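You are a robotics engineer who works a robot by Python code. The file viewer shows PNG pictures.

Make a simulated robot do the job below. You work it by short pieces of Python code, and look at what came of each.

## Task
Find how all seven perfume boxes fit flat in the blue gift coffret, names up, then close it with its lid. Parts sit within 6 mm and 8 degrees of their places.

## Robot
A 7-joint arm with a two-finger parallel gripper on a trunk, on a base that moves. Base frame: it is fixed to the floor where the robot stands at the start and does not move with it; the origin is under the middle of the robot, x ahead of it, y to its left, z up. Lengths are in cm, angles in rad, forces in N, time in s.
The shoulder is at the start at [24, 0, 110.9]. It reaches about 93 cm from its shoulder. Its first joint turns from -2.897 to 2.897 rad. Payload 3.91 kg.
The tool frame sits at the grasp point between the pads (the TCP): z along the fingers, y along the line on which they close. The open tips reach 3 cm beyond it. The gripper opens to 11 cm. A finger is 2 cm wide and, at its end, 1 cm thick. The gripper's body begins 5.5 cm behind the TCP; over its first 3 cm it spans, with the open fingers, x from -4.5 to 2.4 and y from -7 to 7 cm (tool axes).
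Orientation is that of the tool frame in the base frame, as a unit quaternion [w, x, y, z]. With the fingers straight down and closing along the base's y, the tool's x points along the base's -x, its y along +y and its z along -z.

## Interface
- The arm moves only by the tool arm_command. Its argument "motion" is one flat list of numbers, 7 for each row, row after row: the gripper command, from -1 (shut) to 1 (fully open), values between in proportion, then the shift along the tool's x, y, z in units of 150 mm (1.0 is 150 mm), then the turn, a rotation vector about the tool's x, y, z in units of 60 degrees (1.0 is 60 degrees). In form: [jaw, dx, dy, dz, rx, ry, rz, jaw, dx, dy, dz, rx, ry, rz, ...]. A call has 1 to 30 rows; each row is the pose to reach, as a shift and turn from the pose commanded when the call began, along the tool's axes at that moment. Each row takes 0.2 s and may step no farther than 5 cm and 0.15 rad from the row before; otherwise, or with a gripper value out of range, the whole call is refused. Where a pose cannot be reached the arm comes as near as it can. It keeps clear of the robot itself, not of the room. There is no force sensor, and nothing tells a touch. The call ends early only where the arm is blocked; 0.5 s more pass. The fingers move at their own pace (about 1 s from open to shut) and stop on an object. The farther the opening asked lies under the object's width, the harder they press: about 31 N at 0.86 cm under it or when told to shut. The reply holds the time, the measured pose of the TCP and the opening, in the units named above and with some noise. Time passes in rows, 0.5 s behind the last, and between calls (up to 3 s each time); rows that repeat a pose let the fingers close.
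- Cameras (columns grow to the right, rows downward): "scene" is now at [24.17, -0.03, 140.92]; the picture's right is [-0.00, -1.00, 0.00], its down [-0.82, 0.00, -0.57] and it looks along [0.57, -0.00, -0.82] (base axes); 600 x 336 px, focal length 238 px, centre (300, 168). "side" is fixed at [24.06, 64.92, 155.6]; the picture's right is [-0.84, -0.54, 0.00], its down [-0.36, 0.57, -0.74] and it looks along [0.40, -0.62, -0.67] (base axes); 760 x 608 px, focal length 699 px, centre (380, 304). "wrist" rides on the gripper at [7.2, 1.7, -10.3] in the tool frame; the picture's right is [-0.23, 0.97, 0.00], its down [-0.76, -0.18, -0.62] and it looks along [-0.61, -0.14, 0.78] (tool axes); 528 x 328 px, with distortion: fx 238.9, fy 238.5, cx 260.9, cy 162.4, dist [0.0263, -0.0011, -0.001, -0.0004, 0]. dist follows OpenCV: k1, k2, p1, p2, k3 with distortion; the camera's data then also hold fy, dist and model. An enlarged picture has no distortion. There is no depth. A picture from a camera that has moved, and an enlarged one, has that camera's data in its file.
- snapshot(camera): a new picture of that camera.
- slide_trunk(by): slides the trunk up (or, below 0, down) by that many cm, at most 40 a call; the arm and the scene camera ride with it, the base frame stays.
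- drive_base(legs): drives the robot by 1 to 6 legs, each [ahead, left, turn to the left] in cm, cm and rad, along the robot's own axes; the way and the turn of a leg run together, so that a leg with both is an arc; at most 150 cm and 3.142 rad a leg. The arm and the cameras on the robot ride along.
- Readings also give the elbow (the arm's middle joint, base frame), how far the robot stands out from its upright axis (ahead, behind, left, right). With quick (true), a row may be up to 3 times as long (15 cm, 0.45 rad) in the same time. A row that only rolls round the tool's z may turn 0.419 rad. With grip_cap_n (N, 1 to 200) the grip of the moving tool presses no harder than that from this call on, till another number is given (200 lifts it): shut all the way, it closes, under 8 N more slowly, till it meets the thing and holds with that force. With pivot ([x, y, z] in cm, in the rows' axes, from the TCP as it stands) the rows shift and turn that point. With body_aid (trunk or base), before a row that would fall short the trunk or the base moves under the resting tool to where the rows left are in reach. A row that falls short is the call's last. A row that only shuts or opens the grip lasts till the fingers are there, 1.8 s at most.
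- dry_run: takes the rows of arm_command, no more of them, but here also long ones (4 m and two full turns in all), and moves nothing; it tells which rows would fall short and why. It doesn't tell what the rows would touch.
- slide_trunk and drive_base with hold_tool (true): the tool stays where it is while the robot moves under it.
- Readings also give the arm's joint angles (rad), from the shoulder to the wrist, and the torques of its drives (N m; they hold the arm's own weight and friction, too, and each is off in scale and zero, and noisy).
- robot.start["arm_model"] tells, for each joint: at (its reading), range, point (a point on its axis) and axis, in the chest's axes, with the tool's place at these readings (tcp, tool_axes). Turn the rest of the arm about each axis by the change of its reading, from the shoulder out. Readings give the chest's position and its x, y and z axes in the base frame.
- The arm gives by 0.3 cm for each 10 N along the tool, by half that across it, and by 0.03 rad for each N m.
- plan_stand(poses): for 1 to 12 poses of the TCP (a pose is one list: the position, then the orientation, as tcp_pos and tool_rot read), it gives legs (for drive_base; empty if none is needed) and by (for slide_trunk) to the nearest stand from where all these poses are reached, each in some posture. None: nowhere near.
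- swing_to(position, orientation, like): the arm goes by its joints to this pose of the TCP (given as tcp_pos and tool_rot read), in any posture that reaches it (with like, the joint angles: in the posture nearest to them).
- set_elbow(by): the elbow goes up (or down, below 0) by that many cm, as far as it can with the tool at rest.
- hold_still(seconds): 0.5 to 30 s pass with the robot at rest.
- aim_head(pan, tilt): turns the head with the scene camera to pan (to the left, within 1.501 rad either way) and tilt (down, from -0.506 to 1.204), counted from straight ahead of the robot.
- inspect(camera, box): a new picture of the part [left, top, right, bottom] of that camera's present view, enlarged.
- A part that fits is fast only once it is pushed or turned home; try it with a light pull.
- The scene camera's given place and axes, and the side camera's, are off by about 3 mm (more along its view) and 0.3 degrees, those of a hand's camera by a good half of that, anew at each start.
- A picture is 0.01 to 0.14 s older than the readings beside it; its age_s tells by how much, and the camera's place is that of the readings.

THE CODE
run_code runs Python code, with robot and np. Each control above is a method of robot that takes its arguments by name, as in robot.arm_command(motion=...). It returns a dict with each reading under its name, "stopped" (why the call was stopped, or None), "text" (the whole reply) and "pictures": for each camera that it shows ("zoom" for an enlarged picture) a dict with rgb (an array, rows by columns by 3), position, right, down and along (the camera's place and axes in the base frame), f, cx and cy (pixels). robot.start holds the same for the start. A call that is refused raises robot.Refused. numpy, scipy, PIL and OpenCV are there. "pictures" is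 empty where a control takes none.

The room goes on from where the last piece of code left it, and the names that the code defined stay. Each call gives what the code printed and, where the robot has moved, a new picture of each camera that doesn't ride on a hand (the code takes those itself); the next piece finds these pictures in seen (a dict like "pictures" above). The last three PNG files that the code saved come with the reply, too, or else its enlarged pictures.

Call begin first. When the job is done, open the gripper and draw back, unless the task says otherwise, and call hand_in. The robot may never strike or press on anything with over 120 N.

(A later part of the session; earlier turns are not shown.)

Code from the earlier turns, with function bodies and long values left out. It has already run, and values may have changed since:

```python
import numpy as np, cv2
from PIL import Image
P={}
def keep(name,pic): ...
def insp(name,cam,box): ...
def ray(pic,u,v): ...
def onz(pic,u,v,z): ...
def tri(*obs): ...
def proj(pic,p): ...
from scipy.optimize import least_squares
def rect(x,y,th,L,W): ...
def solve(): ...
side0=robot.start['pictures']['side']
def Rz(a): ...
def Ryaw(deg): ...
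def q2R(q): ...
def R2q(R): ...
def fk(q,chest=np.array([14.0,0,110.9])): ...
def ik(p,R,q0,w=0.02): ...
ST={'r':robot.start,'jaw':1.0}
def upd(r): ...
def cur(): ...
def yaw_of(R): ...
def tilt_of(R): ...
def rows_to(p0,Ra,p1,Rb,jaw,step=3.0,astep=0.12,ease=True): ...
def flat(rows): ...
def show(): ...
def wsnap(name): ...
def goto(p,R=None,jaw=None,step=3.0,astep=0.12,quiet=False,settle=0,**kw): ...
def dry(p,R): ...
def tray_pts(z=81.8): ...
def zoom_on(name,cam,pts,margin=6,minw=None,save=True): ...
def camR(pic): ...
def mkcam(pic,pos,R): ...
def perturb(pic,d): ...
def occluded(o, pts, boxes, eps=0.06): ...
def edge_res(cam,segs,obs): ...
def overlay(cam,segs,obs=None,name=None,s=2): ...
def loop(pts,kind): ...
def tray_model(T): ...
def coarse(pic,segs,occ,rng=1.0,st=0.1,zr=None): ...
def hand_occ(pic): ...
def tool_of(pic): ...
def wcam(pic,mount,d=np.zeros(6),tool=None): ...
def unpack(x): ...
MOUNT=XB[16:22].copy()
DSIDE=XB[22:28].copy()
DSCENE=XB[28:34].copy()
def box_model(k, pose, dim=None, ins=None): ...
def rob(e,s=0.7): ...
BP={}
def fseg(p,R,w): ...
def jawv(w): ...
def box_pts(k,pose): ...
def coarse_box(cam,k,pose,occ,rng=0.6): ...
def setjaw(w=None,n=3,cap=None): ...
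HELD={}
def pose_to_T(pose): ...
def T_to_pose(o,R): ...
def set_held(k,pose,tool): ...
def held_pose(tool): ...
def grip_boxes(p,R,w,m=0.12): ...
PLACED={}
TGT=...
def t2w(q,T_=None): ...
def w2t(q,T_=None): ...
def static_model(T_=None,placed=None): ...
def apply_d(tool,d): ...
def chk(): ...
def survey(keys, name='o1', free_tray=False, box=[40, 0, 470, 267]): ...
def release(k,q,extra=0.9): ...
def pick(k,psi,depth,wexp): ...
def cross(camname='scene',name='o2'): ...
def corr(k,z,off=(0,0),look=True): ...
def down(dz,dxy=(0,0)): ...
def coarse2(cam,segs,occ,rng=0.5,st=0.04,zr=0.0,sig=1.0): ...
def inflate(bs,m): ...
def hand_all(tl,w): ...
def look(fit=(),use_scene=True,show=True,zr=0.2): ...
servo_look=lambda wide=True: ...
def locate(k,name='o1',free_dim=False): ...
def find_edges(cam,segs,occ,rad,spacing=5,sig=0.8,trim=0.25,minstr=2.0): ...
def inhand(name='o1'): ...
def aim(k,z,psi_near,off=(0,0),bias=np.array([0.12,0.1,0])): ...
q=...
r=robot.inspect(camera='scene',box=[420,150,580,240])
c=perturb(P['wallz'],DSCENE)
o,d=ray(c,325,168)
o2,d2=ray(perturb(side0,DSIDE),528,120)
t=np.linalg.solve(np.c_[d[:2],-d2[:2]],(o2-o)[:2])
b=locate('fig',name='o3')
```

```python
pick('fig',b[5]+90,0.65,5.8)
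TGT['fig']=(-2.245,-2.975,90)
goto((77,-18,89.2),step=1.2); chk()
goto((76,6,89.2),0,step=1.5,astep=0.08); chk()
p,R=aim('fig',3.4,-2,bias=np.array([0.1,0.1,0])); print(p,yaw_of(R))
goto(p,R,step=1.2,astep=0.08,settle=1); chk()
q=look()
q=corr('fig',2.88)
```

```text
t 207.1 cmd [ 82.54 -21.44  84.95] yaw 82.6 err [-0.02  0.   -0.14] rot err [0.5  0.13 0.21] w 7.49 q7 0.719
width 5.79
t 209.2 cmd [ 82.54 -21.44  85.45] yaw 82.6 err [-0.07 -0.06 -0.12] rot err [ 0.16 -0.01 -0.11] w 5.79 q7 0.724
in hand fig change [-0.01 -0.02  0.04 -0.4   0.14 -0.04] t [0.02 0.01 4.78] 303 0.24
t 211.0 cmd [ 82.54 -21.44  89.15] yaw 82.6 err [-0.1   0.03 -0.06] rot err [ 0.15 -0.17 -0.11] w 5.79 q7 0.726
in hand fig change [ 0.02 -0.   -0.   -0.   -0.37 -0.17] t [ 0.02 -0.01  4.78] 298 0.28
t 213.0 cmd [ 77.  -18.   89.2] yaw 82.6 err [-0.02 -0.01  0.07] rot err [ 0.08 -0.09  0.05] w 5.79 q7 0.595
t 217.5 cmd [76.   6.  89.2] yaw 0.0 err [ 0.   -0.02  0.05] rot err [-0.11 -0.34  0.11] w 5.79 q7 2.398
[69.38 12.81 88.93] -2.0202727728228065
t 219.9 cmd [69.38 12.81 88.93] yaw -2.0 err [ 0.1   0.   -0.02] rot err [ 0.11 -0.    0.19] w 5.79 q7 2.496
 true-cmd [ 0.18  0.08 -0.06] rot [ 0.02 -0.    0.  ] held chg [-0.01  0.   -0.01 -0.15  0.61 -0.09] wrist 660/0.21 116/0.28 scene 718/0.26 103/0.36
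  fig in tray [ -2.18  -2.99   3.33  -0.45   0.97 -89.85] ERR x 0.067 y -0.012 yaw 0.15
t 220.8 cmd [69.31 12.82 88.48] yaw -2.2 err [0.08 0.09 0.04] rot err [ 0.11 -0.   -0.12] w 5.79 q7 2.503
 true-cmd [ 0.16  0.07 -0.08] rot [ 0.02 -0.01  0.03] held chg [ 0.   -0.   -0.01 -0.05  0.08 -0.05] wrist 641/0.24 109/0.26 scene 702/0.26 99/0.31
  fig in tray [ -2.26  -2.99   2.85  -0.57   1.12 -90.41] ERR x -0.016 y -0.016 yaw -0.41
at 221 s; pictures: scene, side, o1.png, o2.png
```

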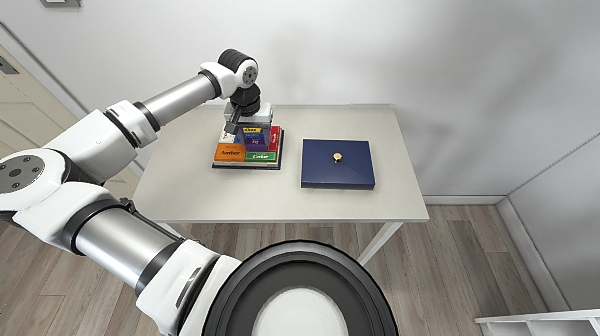

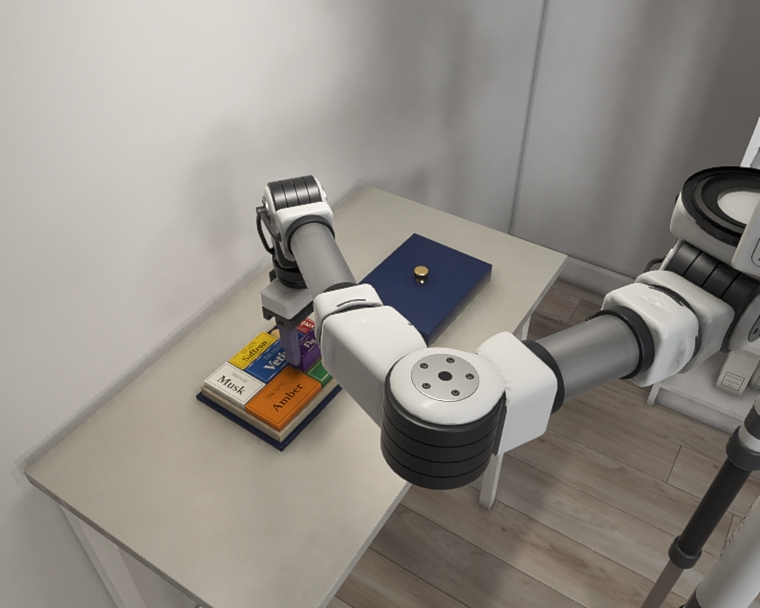

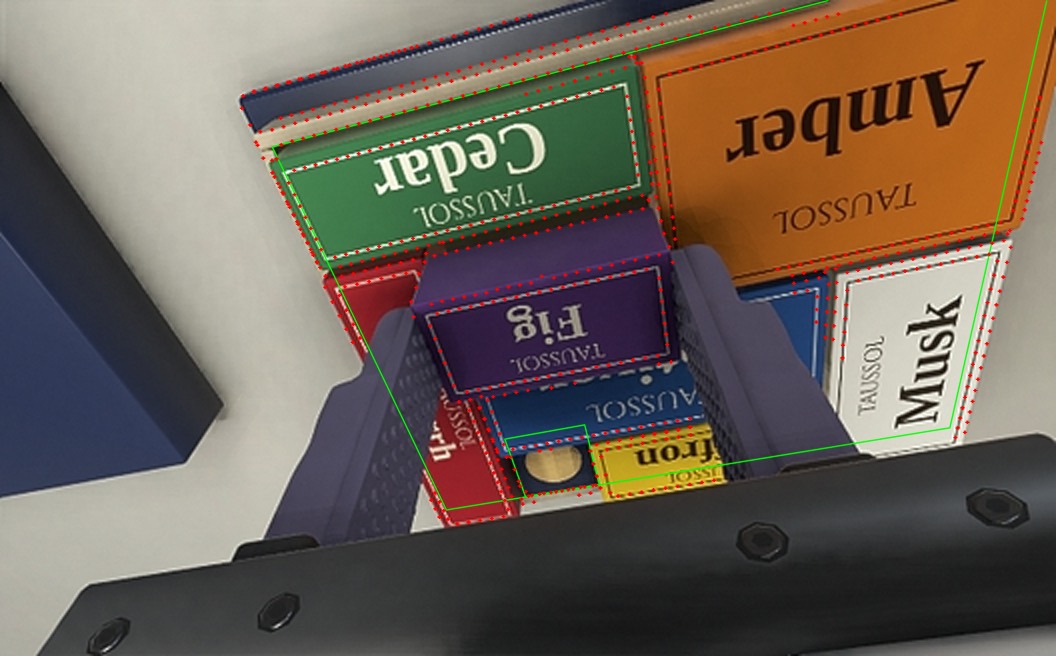

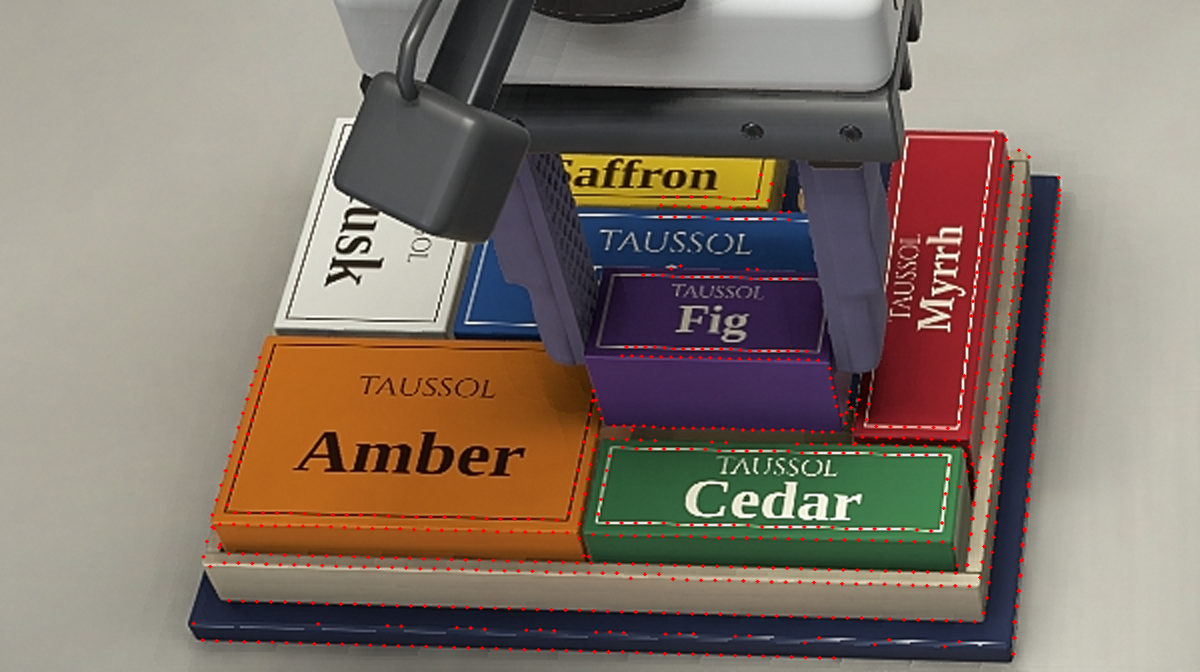

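```python
q=down(0.6,(0.0,0.01))
if abs(q[2]-2.25)<0.15 and abs(q[4]-1)<1.2 and abs(q[3])<1.5:
    q=corr('fig',1.3)
    q=corr('fig',0.97)
print(HELD['t'])
```

```text
t 222.1 cmd [69.31 12.83 87.88] yaw -2.2 err [ 0.04  0.12 -0.12] rot err [ 0.12  0.11 -0.12] w 5.79 q7 2.503
[-0.89, 15.65, -7.65, -1.19, -0.02, -0.11, -0.15]
 true-cmd [ 0.15  0.06 -0.06] rot [ 0.02 -0.   -0.01] held chg [-0.   -0.    0.01 -0.06 -0.06 -0.08] wrist 620/0.25 105/0.37 scene 700/0.26 78/0.32
  fig in tray [ -2.27  -3.     2.28  -0.61   1.06 -90.49] ERR x -0.027 y -0.022 yaw -0.49
t 223.4 cmd [69.34 12.85 86.9 ] yaw -1.7 err [ 0.21 -0.03  0.05] rot err [ 0.    0.   -0.15] w 5.79 q7 2.492
 true-cmd [ 0.15  0.05 -0.06] rot [ 0.02 -0.    0.05] held chg [ 0.   -0.    0.02  0.06 -0.4  -0.14] wrist 631/0.24 93/0.24 scene 660/0.27 68/0.35
  fig in tray [ -2.25  -2.98   1.31  -0.5    0.67 -90.14] ERR x -0.003 y -0.004 yaw -0.14
t 224.1 cmd [69.34 12.86 86.55] yaw -1.5 err [-0.05 -0.03 -0.06] rot err [ 0.    0.   -0.29] w 5.79 q7 2.492
 true-cmd [ 0.14  0.04 -0.1 ] rot [ 0.02 -0.    0.  ] held chg [ 0.01 -0.    0.01 -0.02 -0.58 -0.01] wrist 640/0.24 95/0.23 scene 644/0.26 64/0.28
  fig in tray [ -2.23  -2.99   0.94  -0.51   0.07 -90.14] ERR x 0.011 y -0.013 yaw -0.14
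[ 0.01 -0.01  4.77]
at 224 s; pictures: scene, side, o1.png, o2.png
```

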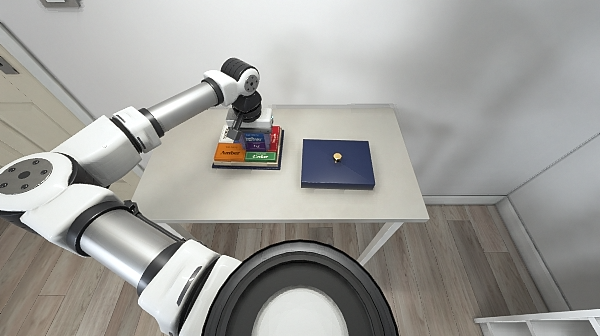

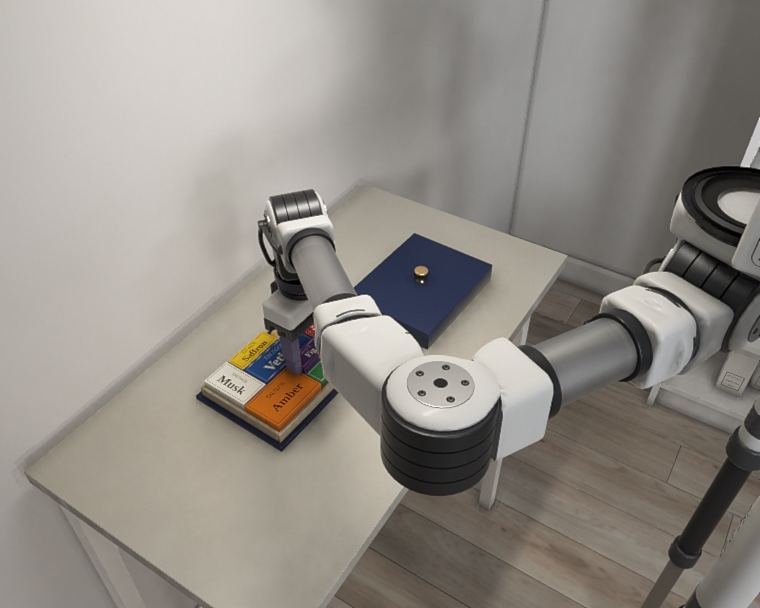

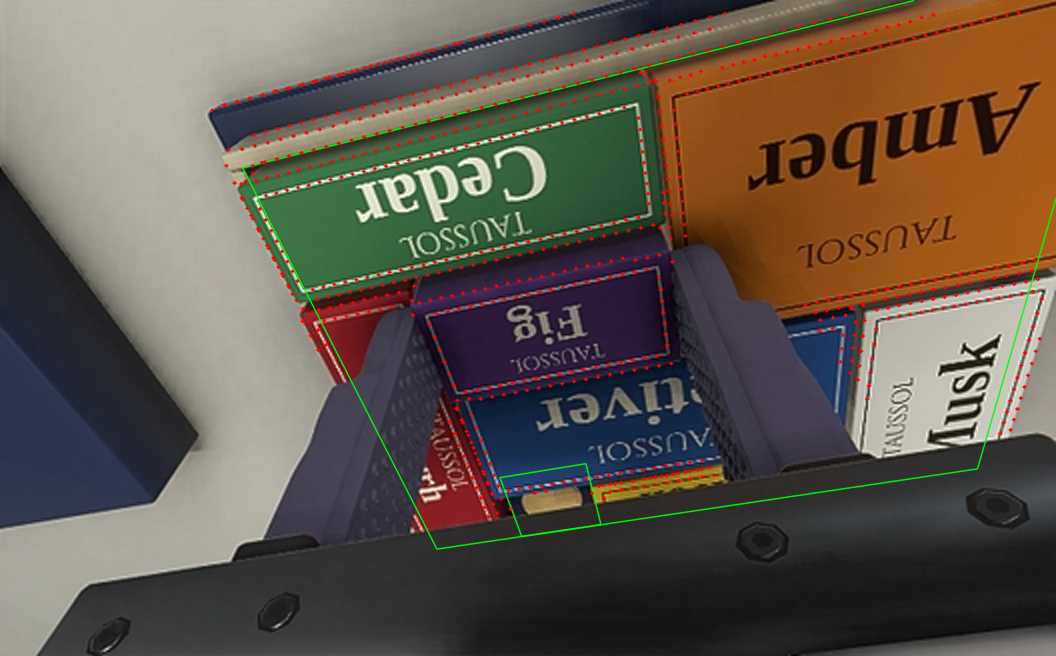

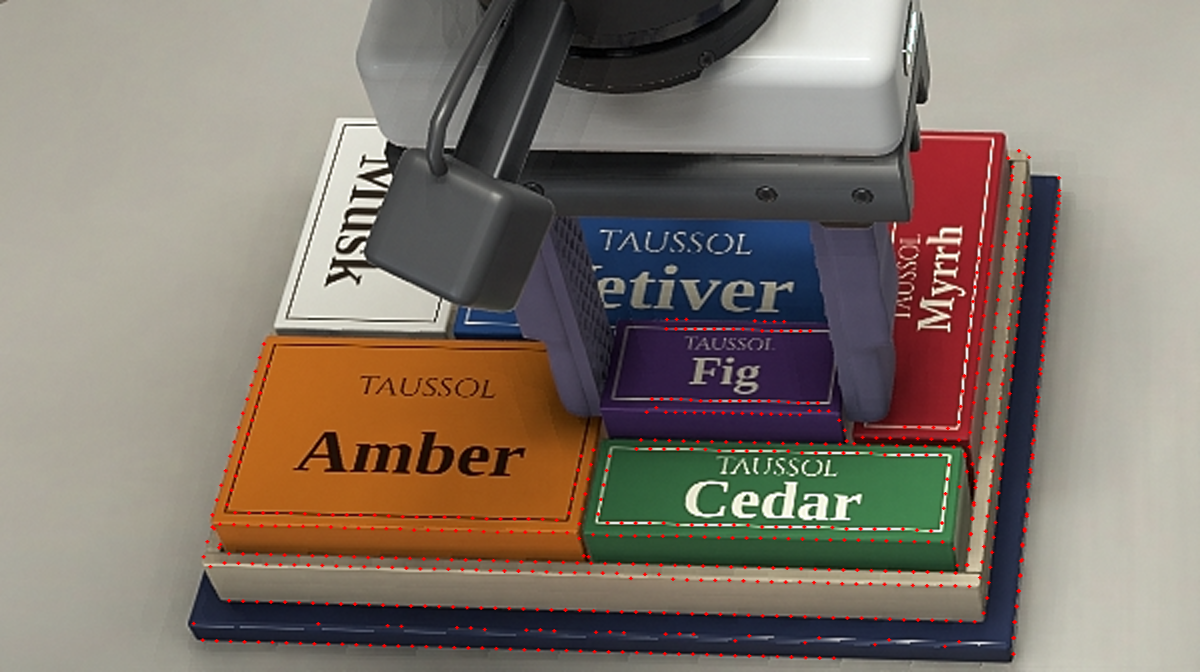

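```python
release('fig',q,extra=0.6)
goto((71,12,93),88,jaw=1,settle=1)
look(fit=list(PLACED),show=True)
pic=zoom_on('allside','side',np.r_[tray_pts(80),tray_pts(85)],margin=4)
```

```text
width 6.52
t 226.4 cmd [69.34 12.86 89.05] yaw -1.5 err [-0.08  0.01  0.05] rot err [0.   0.   0.28] w 6.52 q7 2.489
t 230.0 cmd [71. 12. 93.] yaw 88.0 err [ 0.08 -0.03  0.  ] rot err [ 0.08  0.08 -0.11] w 10.95 q7 0.944
 true-cmd [ 0.08  0.15 -0.07] rot [-0.    0.   -0.01] held chg [-0. -0.  0. -0. -0. -0.] wrist 910/0.15 - scene 1124/0.22 -
   myr [ 1.57 -7.52  0.06  0.    0.    0.01] target (1.53, -7.52, 0)
   vet [ 1.55 -0.85  0.04  0.    0.   89.91] target (1.5, -0.77, 90)
   saf [ 5.28  0.7   0.01  0.    0.   90.43] target (5.29, 0.72, 90)
   musk [3.08 6.74 0.01 0.   0.   0.04] target (3.04, 6.74, 0)
   amb [-3.78  4.58  0.02  0.    0.   90.21] target (-3.74, 4.55, 90)
   ced [-5.29 -4.41  0.03  0.    0.   90.19] target (-5.27, -4.485, 90)
   fig [ -2.21  -2.96   0.04   0.     0.   -89.27] target (-2.245, -2.975, 90)
at 230 s; pictures: scene, side, o1.png, o2.png, allside.png
```

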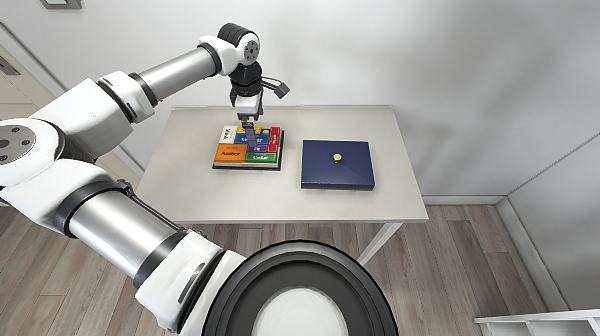

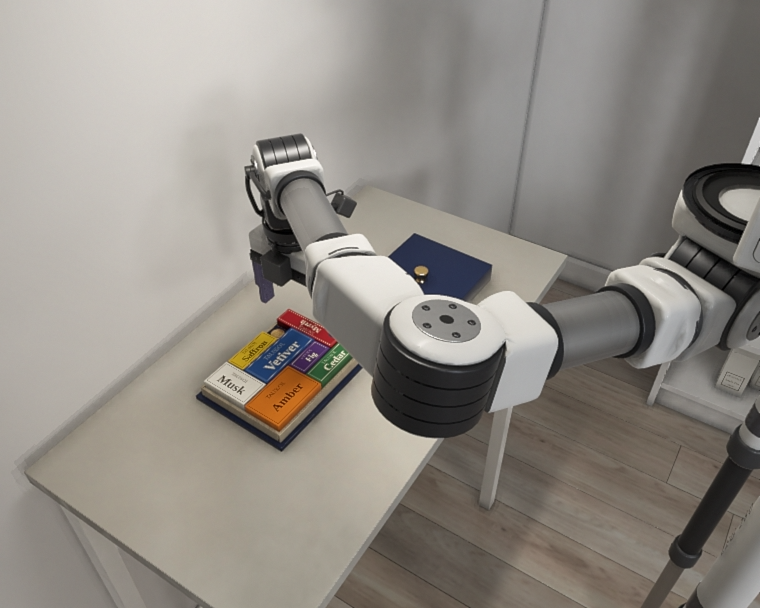

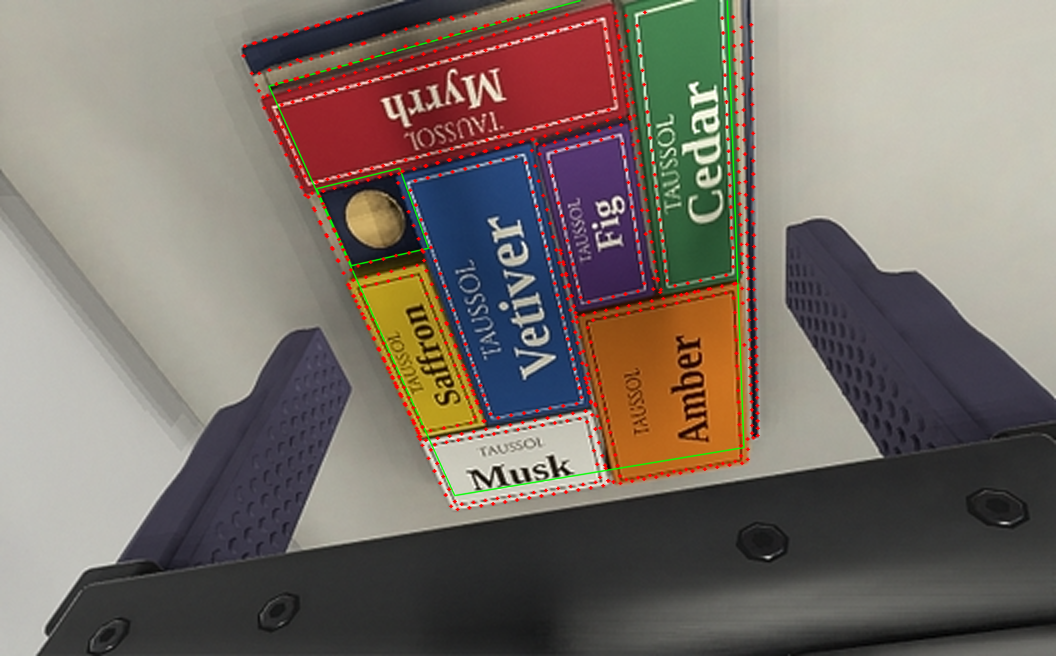

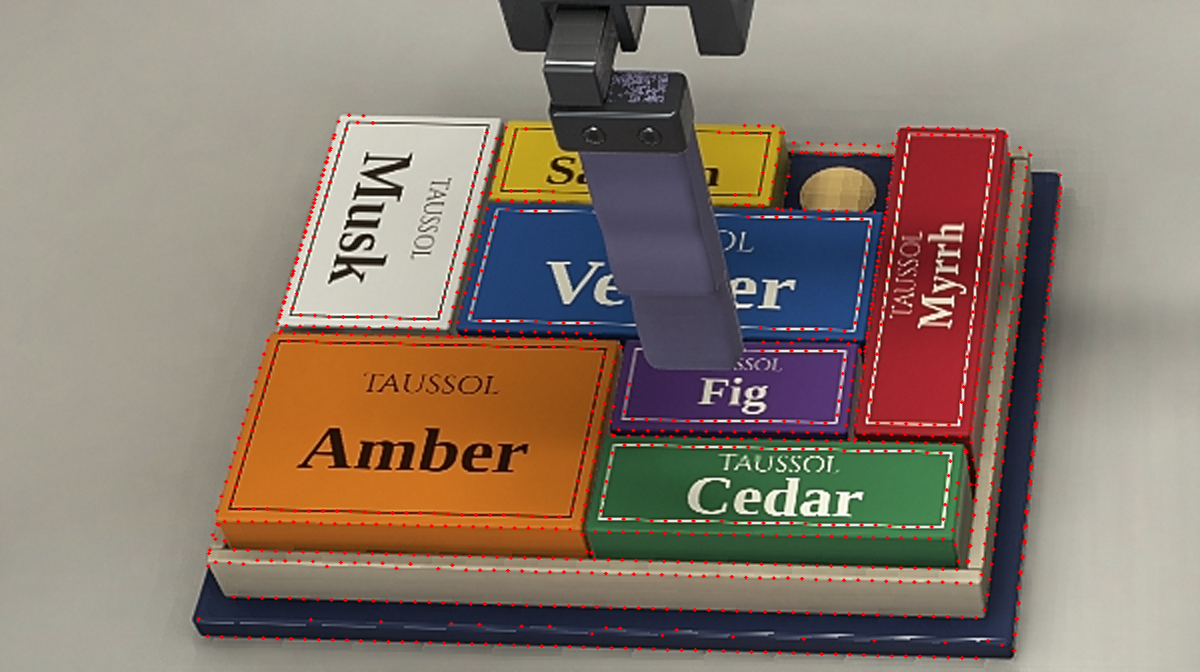

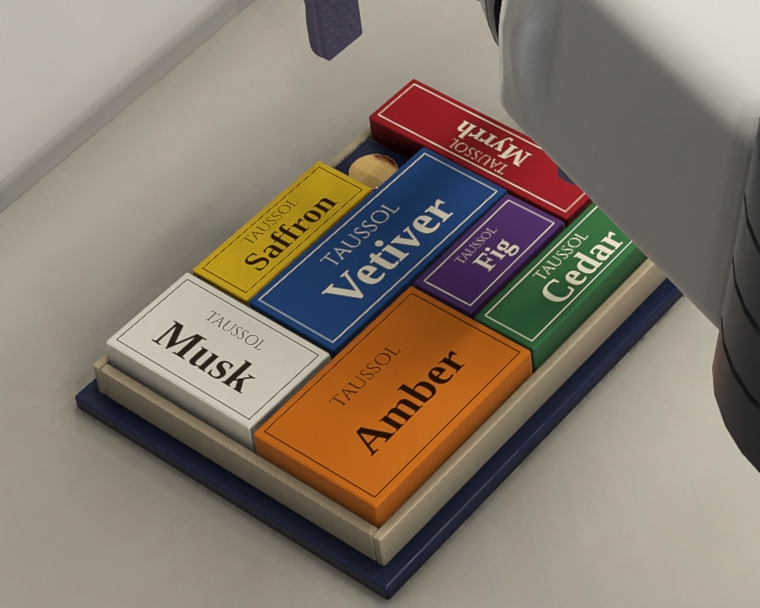

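```python
LD=np.array([15.8,20.3,3.4]); LP=np.array([64.6,-10.2,80,0,0,-2.0])
def lid_model(pose,dim=None):
    L,W,H=LD if dim is None else dim; o,R=pose_to_T(pose); e=0.02
    rc=lambda a,b,z: np.array([[a,b,z],[a,-b,z],[-a,-b,z],[-a,b,z]])@R.T+o
    t=rc(L/2-e,W/2-e,H-e); b=rc(L/2-e,W/2-e,e)
    return loop(t,'step')+loop(b,'step')+[(t[i],b[i],'step') for i in range(4)],[(o+R@[0,0,H/2],R,(L/2-e-.005,W/2-e-.005,H/2-e-.005))]
ST['scene']=robot.snapshot(camera='scene')['pictures']['scene']
lpts=np.array([s[0] for s in lid_model(LP)[0][:8]])
sp=zoom_on('lid_sc','scene',lpts,margin=3,save=False)
goto((66,-10,93),88,settle=1)
wp=zoom_on('lid_w','wrist',lpts,margin=3,save=False)
kp=zoom_on('knob_w','wrist',[[64.6,-10.2,83],[64.6,-10.2,86]],margin=20,save=False)
# fit
sd=perturb(P['b'],DSIDE); sc=perturb(sp,DSCENE); pm,Rm=tool_of(wp); tool=((pm+ST['cp'])/2,Rm); ho=grip_boxes(*tool,11)
x=np.r_[LP[[0,1,5]],LD,np.zeros(9)]
def cams(x): return [mkcam(sd,sd['position']+x[6:9],camR(sd)),mkcam(sc,sc['position']+x[9:12],camR(sc)),wcam(wp,MOUNT,tool=(tool[0]+x[12:15],tool[1]))]
md=lambda x: lid_model([x[0],x[1],80,0,0,x[2]],x[3:6])
for rad in [10,6,4,3,2]:
    sg,oc=md(x); obs=[find_edges(c,sg,oc+(ho if i==2 else []),rad,spacing=7) for i,c in enumerate(cams(x))]
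    x=least_squares(lambda x:np.r_[np.concatenate([rob(edge_res(c,md(x)[0],o),rad/3) for c,o in zip(cams(x),obs)]),x[6:]/0.05],x).x
print(x,[(len(o),np.median(np.abs(edge_res(c,md(x)[0],o))).round(2)) for c,o in zip(cams(x),obs)])
LP=np.array([x[0],x[1],80,0,0,x[2]]); LD=x[3:6].copy()
overlay(cams(x)[0],md(x)[0],obs[0],name='o1',s=1.4); overlay(cams(x)[2],md(x)[0],obs[2],name='o2')
Image.fromarray(cv2.resize(kp['rgb'],None,fx=2,fy=2,interpolation=cv2.INTER_CUBIC)).save('o3.png')
```

```text
t 232.3 cmd [ 66. -10.  93.] yaw 88.0 err [ 0.23  0.23 -0.08] rot err [ 0.16 -0.16 -0.11] w 10.95 q7 0.379
[ 64.7  -10.48  -2.47  15.38  19.9    3.29  -0.    -0.02   0.02  -0.02  -0.01  -0.02   0.02   0.02   0.01] [(233, np.float64(0.3)), (247, np.float64(0.23)), (62, np.float64(0.08))]
at 232 s; pictures: scene, side, o1.png, o2.png, o3.png
```

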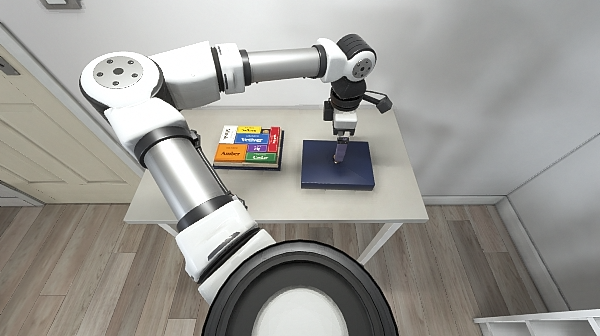

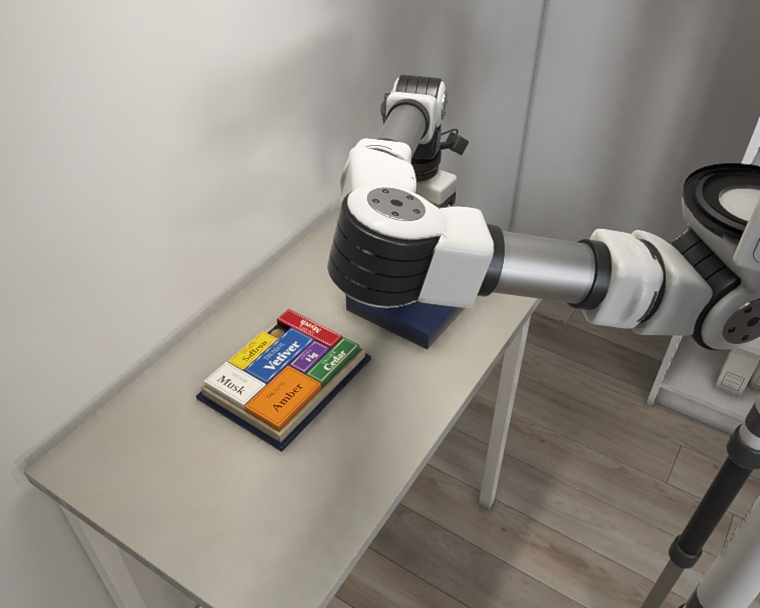

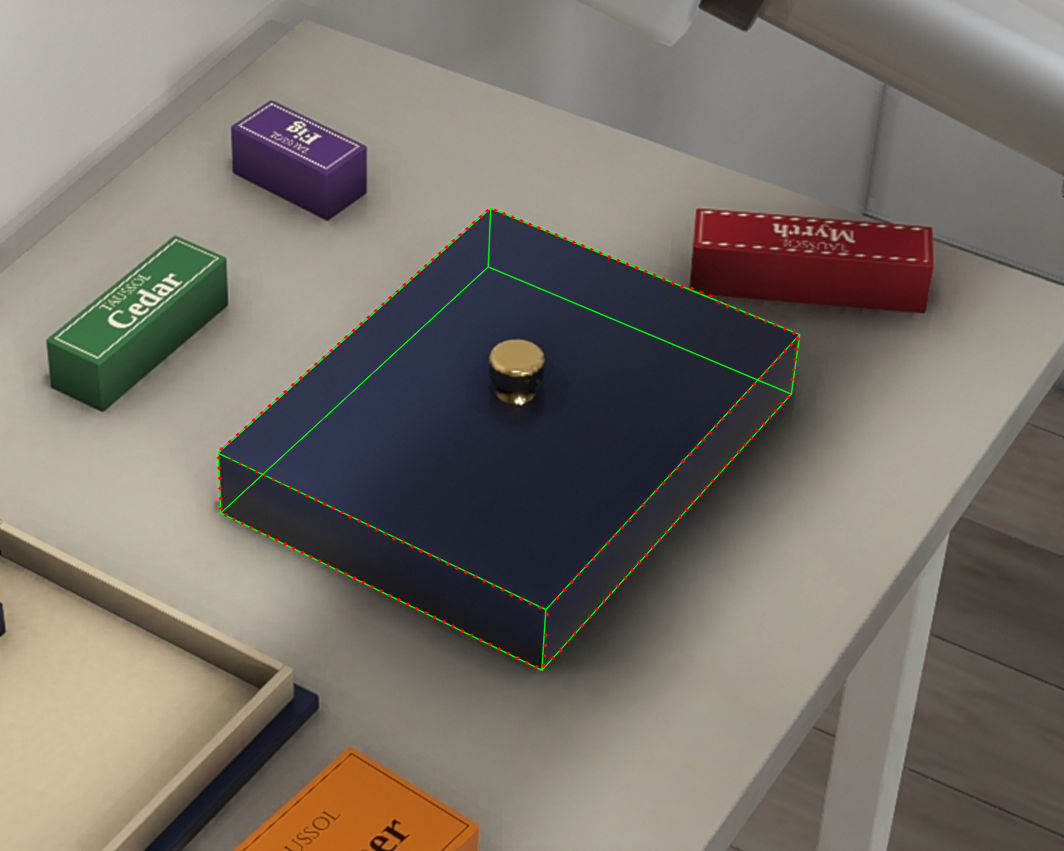

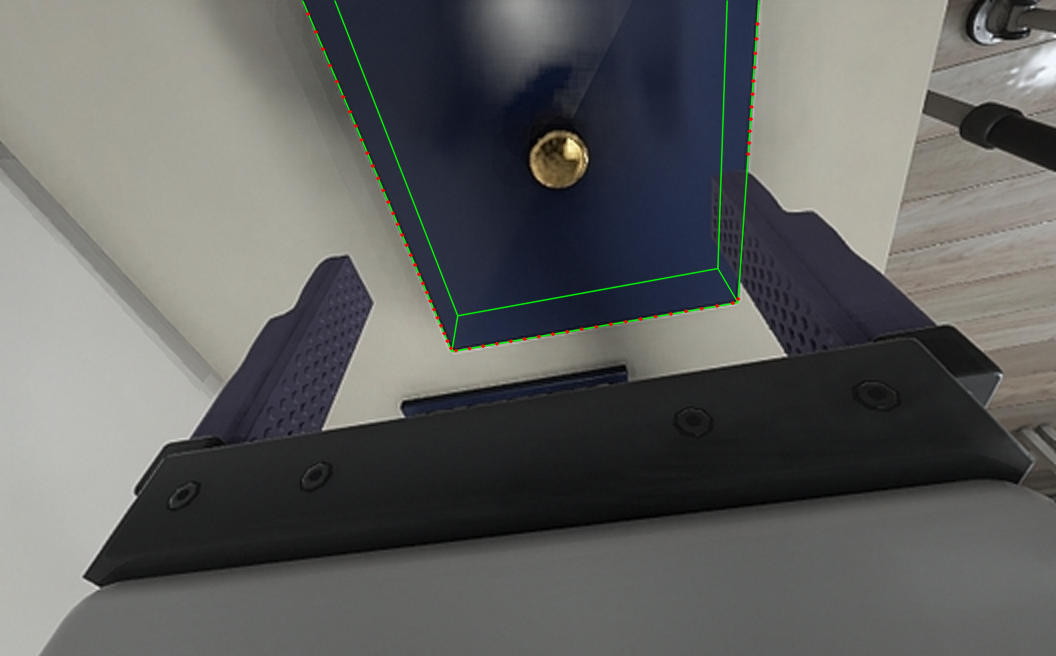

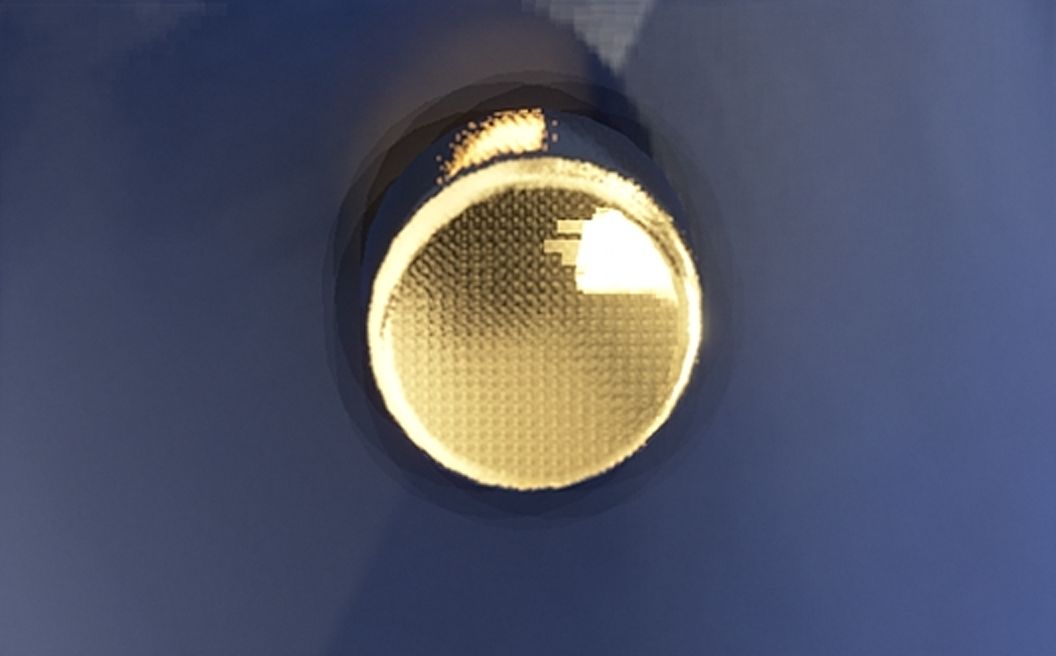

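```python
kc=wcam(kp,MOUNT,tool=tool)
kt,e=tri((kc,536/2,324/2),(sd,369,254)); print('knob top',kt,e,'dia',np.linalg.norm(onz(kc,369/2,330/2,kt[2])-onz(kc,703/2,318/2,kt[2])))
psi=LP[5]+180
dry((LP[0],LP[1],90),psi-60)
goto((LP[0]-0.05,LP[1]-0.1,92),psi,jaw=jawv(4.5))
goto((LP[0]-0.05,LP[1]-0.1,89.3),psi,step=1,settle=1)
kp=zoom_on('knob_w','wrist',[[LP[0],LP[1],83],[LP[0],LP[1],86]],margin=30,save=False)
pm,Rm=tool_of(kp); tool=((pm+ST['cp'])/2,Rm); kc=wcam(kp,MOUNT,tool=tool)
a=np.linspace(0,2*np.pi,25); circ=lambda c,r: [(c+r*np.array([np.cos(a[i]),np.sin(a[i]),0]),c+r*np.array([np.cos(a[i+1]),np.sin(a[i+1]),0]),'step') for i in range(24)]
overlay(kc,circ(np.array([LP[0],LP[1],kt[2]]),1.2),name='o1'); print(tool[0]-ST['cp'])
```

```text
knob top [ 64.73 -10.52  85.11] [0.07, 0.07] dia 2.1165099333185635
every row is in reach
t 235.9 cmd [ 64.65 -10.58  92.  ] yaw 177.5 err [ 0.12  0.14 -0.07] rot err [ 0.11 -0.   -0.05] w 4.55 q7 -1.213
t 237.2 cmd [ 64.65 -10.58  89.3 ] yaw 177.5 err [-0.05 -0.07  0.03] rot err [ 0.11 -0.   -0.17] w 4.55 q7 -1.225
[0.05 0.   0.06]
at 237 s; pictures: scene, side, o1.png
```

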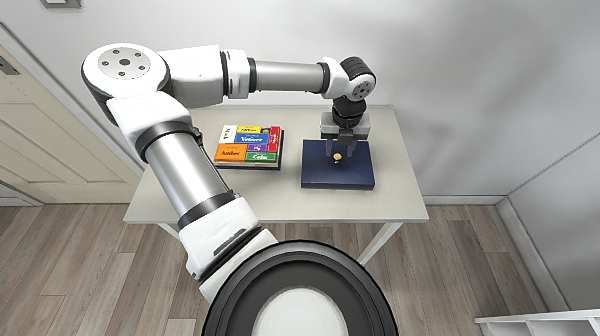

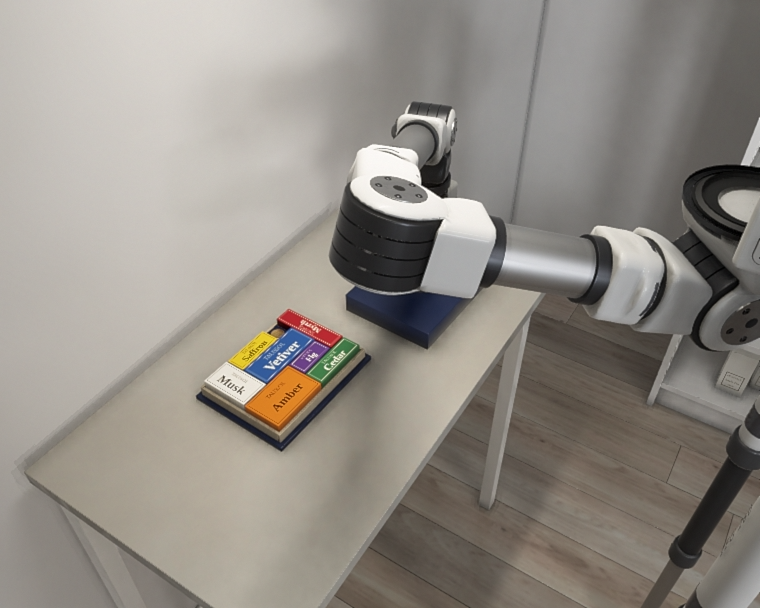

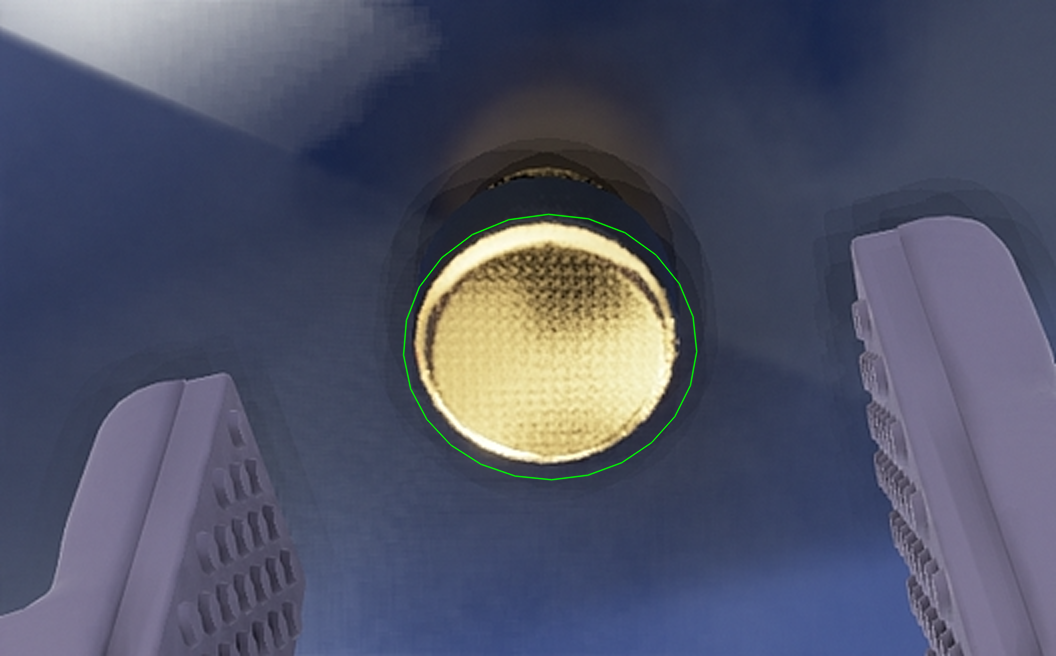

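```python
goto((64.68,-10.58,86.6),psi,step=0.8,settle=1)
setjaw(None,n=3)
HELD.clear(); set_held('lid',LP,(ST['cp']+[0.04,0.08,-0.05],ST['cR'])); HELD['w']=ST['r']['width']
def lidlook(use_side=True,static=True,show=True):
    w=ST['r']['width']
    wp=robot.inspect(camera='wrist',box=[0,0,528,328])['pictures']['zoom']
    pm,Rm=tool_of(wp); tool=((pm+ST['cp'])/2+[0.04,0.06,0],Rm); h0=held_pose(tool)
    ST['scene']=robot.snapshot(camera='scene')['pictures']['scene']
    pts=np.array([s[0] for s in lid_model(h0)[0][:8]])
    if static: pts=np.r_[pts,tray_pts(80)]
    sp=zoom_on('ls','scene',pts,margin=2,save=False); dp=zoom_on('ld','side',pts,margin=4,save=False)
    sg,oc=static_model(); ho=inflate(hand_all(tool,w),0.2)
    # arm links as rough occluders
    pt=fk(np.array(ST['r']['joint angles']),np.array(ST['r']['chest position']))[2]
    arm=[(a+(b-a)*t,np.eye(3),(6.3,6.3,6.3)) for a,b in [(pt[1],pt[3]),(pt[3],pt[5])] for t in np.linspace(0,1,8)]
    x=np.r_[np.zeros(6),DSCENE,DSIDE,np.zeros(3)]
    lm=lambda x: lid_model(h0+x[:6])
    if static: x[6:9]-=coarse2(perturb(sp,DSCENE),sg,oc+ho+inflate(lm(x)[1],0.3),0.6,0.04)
    cams=lambda x:[perturb(sp,x[6:12]),perturb(dp,x[12:18]),wcam(wp,MOUNT,tool=(tool[0]+x[18:21],tool[1]))]
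    for rad in [6,4,3,2,2]:
        ls,lo=lm(x); cc=cams(x); ex=[ho,ho+arm,grip_boxes(*tool,w,m=0.3)]
        ol=[find_edges(c,ls,lo+e,rad*(1.5 if i==1 else 1),spacing=6,minstr=1.5) for i,(c,e) in enumerate(zip(cc,ex))]
        os_=[find_edges(c,sg,oc+inflate(lo,0.1)+e,min(rad,3),spacing=7) if static else np.zeros((0,4)) for c,e in zip(cc,ex)]
        def f(x):
            cc=cams(x); ls=lm(x)[0]
            return np.r_[np.concatenate([rob(edge_res(c,ls,o),max(0.7,rad/3)) for c,o in zip(cc,ol)]+[rob(edge_res(c,sg,o)) for c,o in zip(cc,os_)]),x[:6]/[.5,.5,.2,2,2,2],(x[6:12]-DSCENE)/.1,(x[12:18]-DSIDE)/.03,x[18:]/.1]
        x=least_squares(f,x).x
    cc=cams(x); ls=lm(x)[0]; hw=h0+x[:6]; tl=(tool[0]+x[18:21],tool[1]); set_held('lid',hw,tl); ST['true']=tl
    md=lambda c,s,o: '%d/%.2f'%(len(o),np.median(np.abs(edge_res(c,s,o)))) if len(o) else '-'
    print('lid world',hw,'chg',x[:6],'|',[md(c,ls,o)+' '+md(c,sg,o2) for c,o,o2 in zip(cc,ol,os_)])
    q=w2t(hw); print('lid in tray',q)
    if show:
        overlay(cc[0],[],np.r_[ol[0],os_[0]],name='o1'); overlay(cc[1],[],np.r_[ol[1],os_[1]],name='o2',s=1.4); overlay(cc[2],[],np.r_[ol[2],os_[2]],name='o3')
    return q
goto(ST['cp']+[0,0,0.6],step=0.3); chk()
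r=upd(robot.hold_still(seconds=2)); chk()
q=lidlook(use_side=False,static=False)
```

```text
t 238.7 cmd [ 64.68 -10.58  86.6 ] yaw 177.5 err [-0.02 -0.09 -0.09] rot err [ 0.11 -0.   -0.17] w 4.55 q7 -1.243
width 2.06
t 241.0 cmd [ 64.68 -10.58  87.2 ] yaw 177.5 err [ 0.08  0.08 -0.16] rot err [ 0.11 -0.   -0.17] w 2.06 q7 -1.236
lid world [ 64.85 -10.57  80.66   0.1    0.28  -2.45] chg [ 0.15 -0.06 -0.02 -0.01  0.11  0.14] | ['211/0.19 -', '- -', '83/0.13 -']
lid in tray [ -5.93 -26.6   -0.08   0.09   0.28  -0.22]
at 243 s; pictures: scene, side, o1.png, o2.png, o3.png
```

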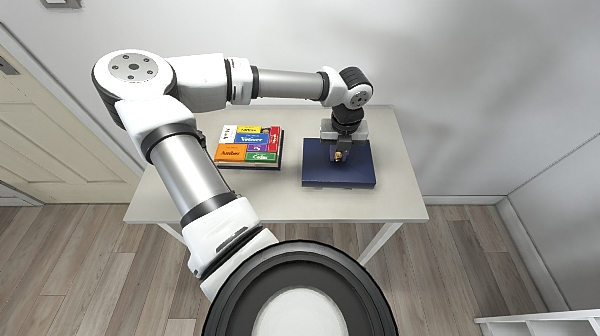

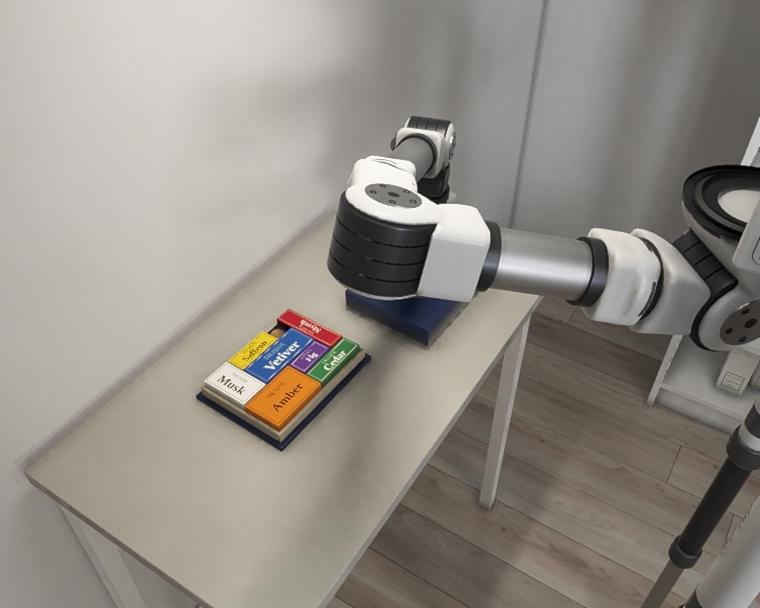

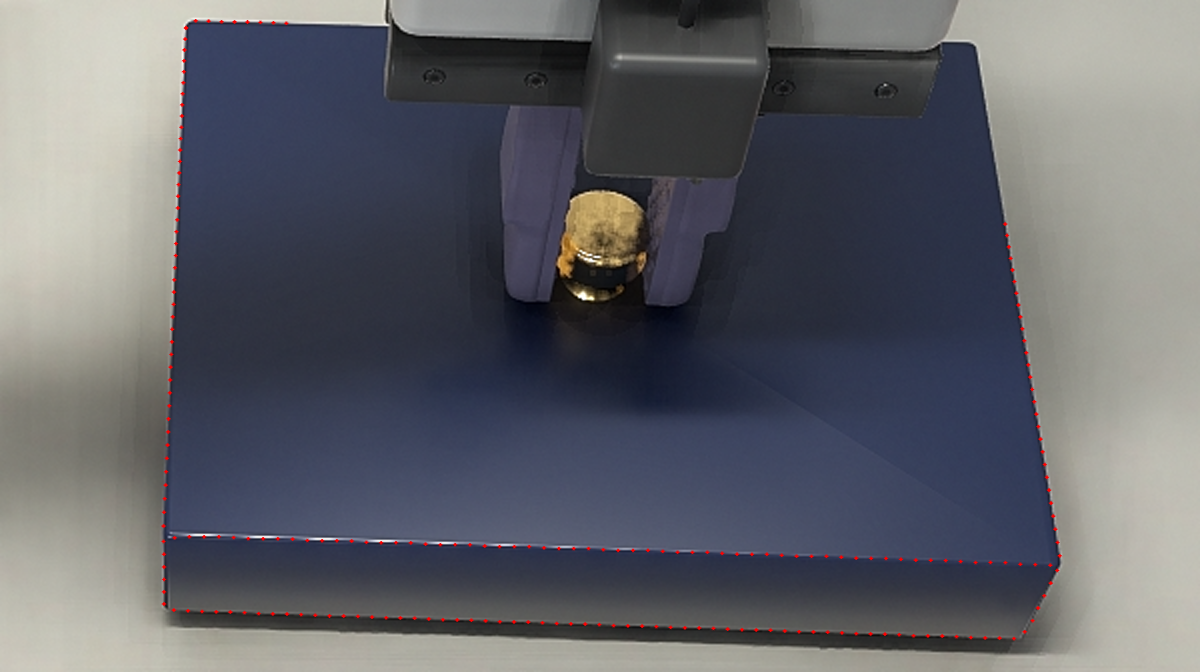

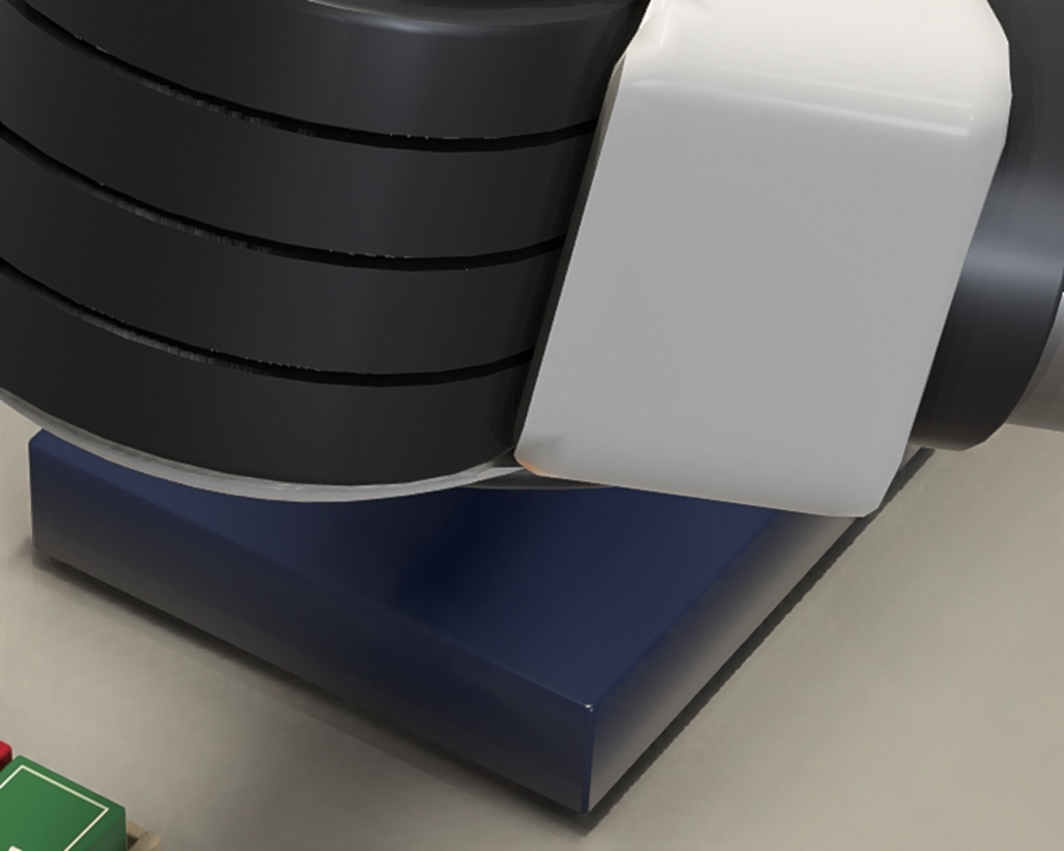

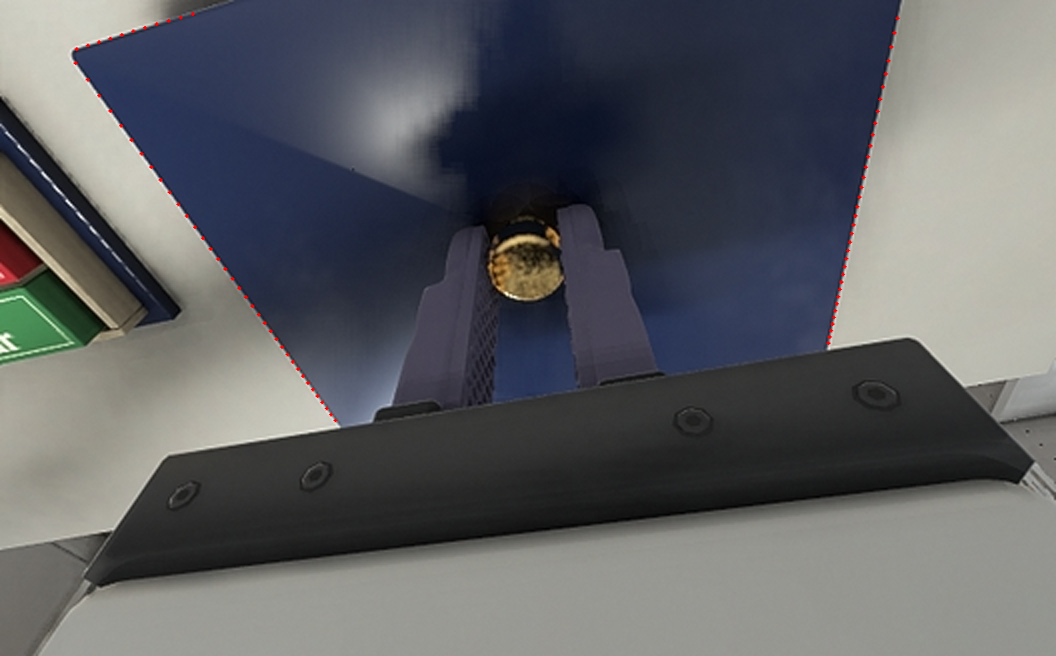

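```python
goto(ST['cp']+[0,0,4.0],step=0.6); chk()
TGT['lid']=(0,0,0)
p,R=aim('lid',3.8,178,bias=np.array([0.08,0.12,0])); print(p,yaw_of(R))
goto(p,R,step=1.2,settle=1); chk()
q=lidlook()
```

```text
t 245.1 cmd [ 64.68 -10.58  91.2 ] yaw 177.5 err [ 0.04  0.01 -0.11] rot err [ 0.11 -0.   -0.17] w 2.06 q7 -1.215
[71.6  15.68 91.13] 177.6263632892219
t 250.5 cmd [71.6  15.68 91.13] yaw 177.6 err [-0.1  -0.06 -0.02] rot err [ 0.11 -0.   -0.26] w 2.06 q7 -0.511
lid world [71.73 15.77 84.44  0.16 -0.02 -2.46] chg [-0.03  0.02 -0.12  0.05 -0.22  0.12] | ['251/0.25 293/0.44', '184/0.26 300/0.21', '85/0.07 -']
lid in tray [-0.09 -0.01  3.69  0.17 -0.01 -0.23]
at 251 s; pictures: scene, side, o1.png, o2.png, o3.png
```

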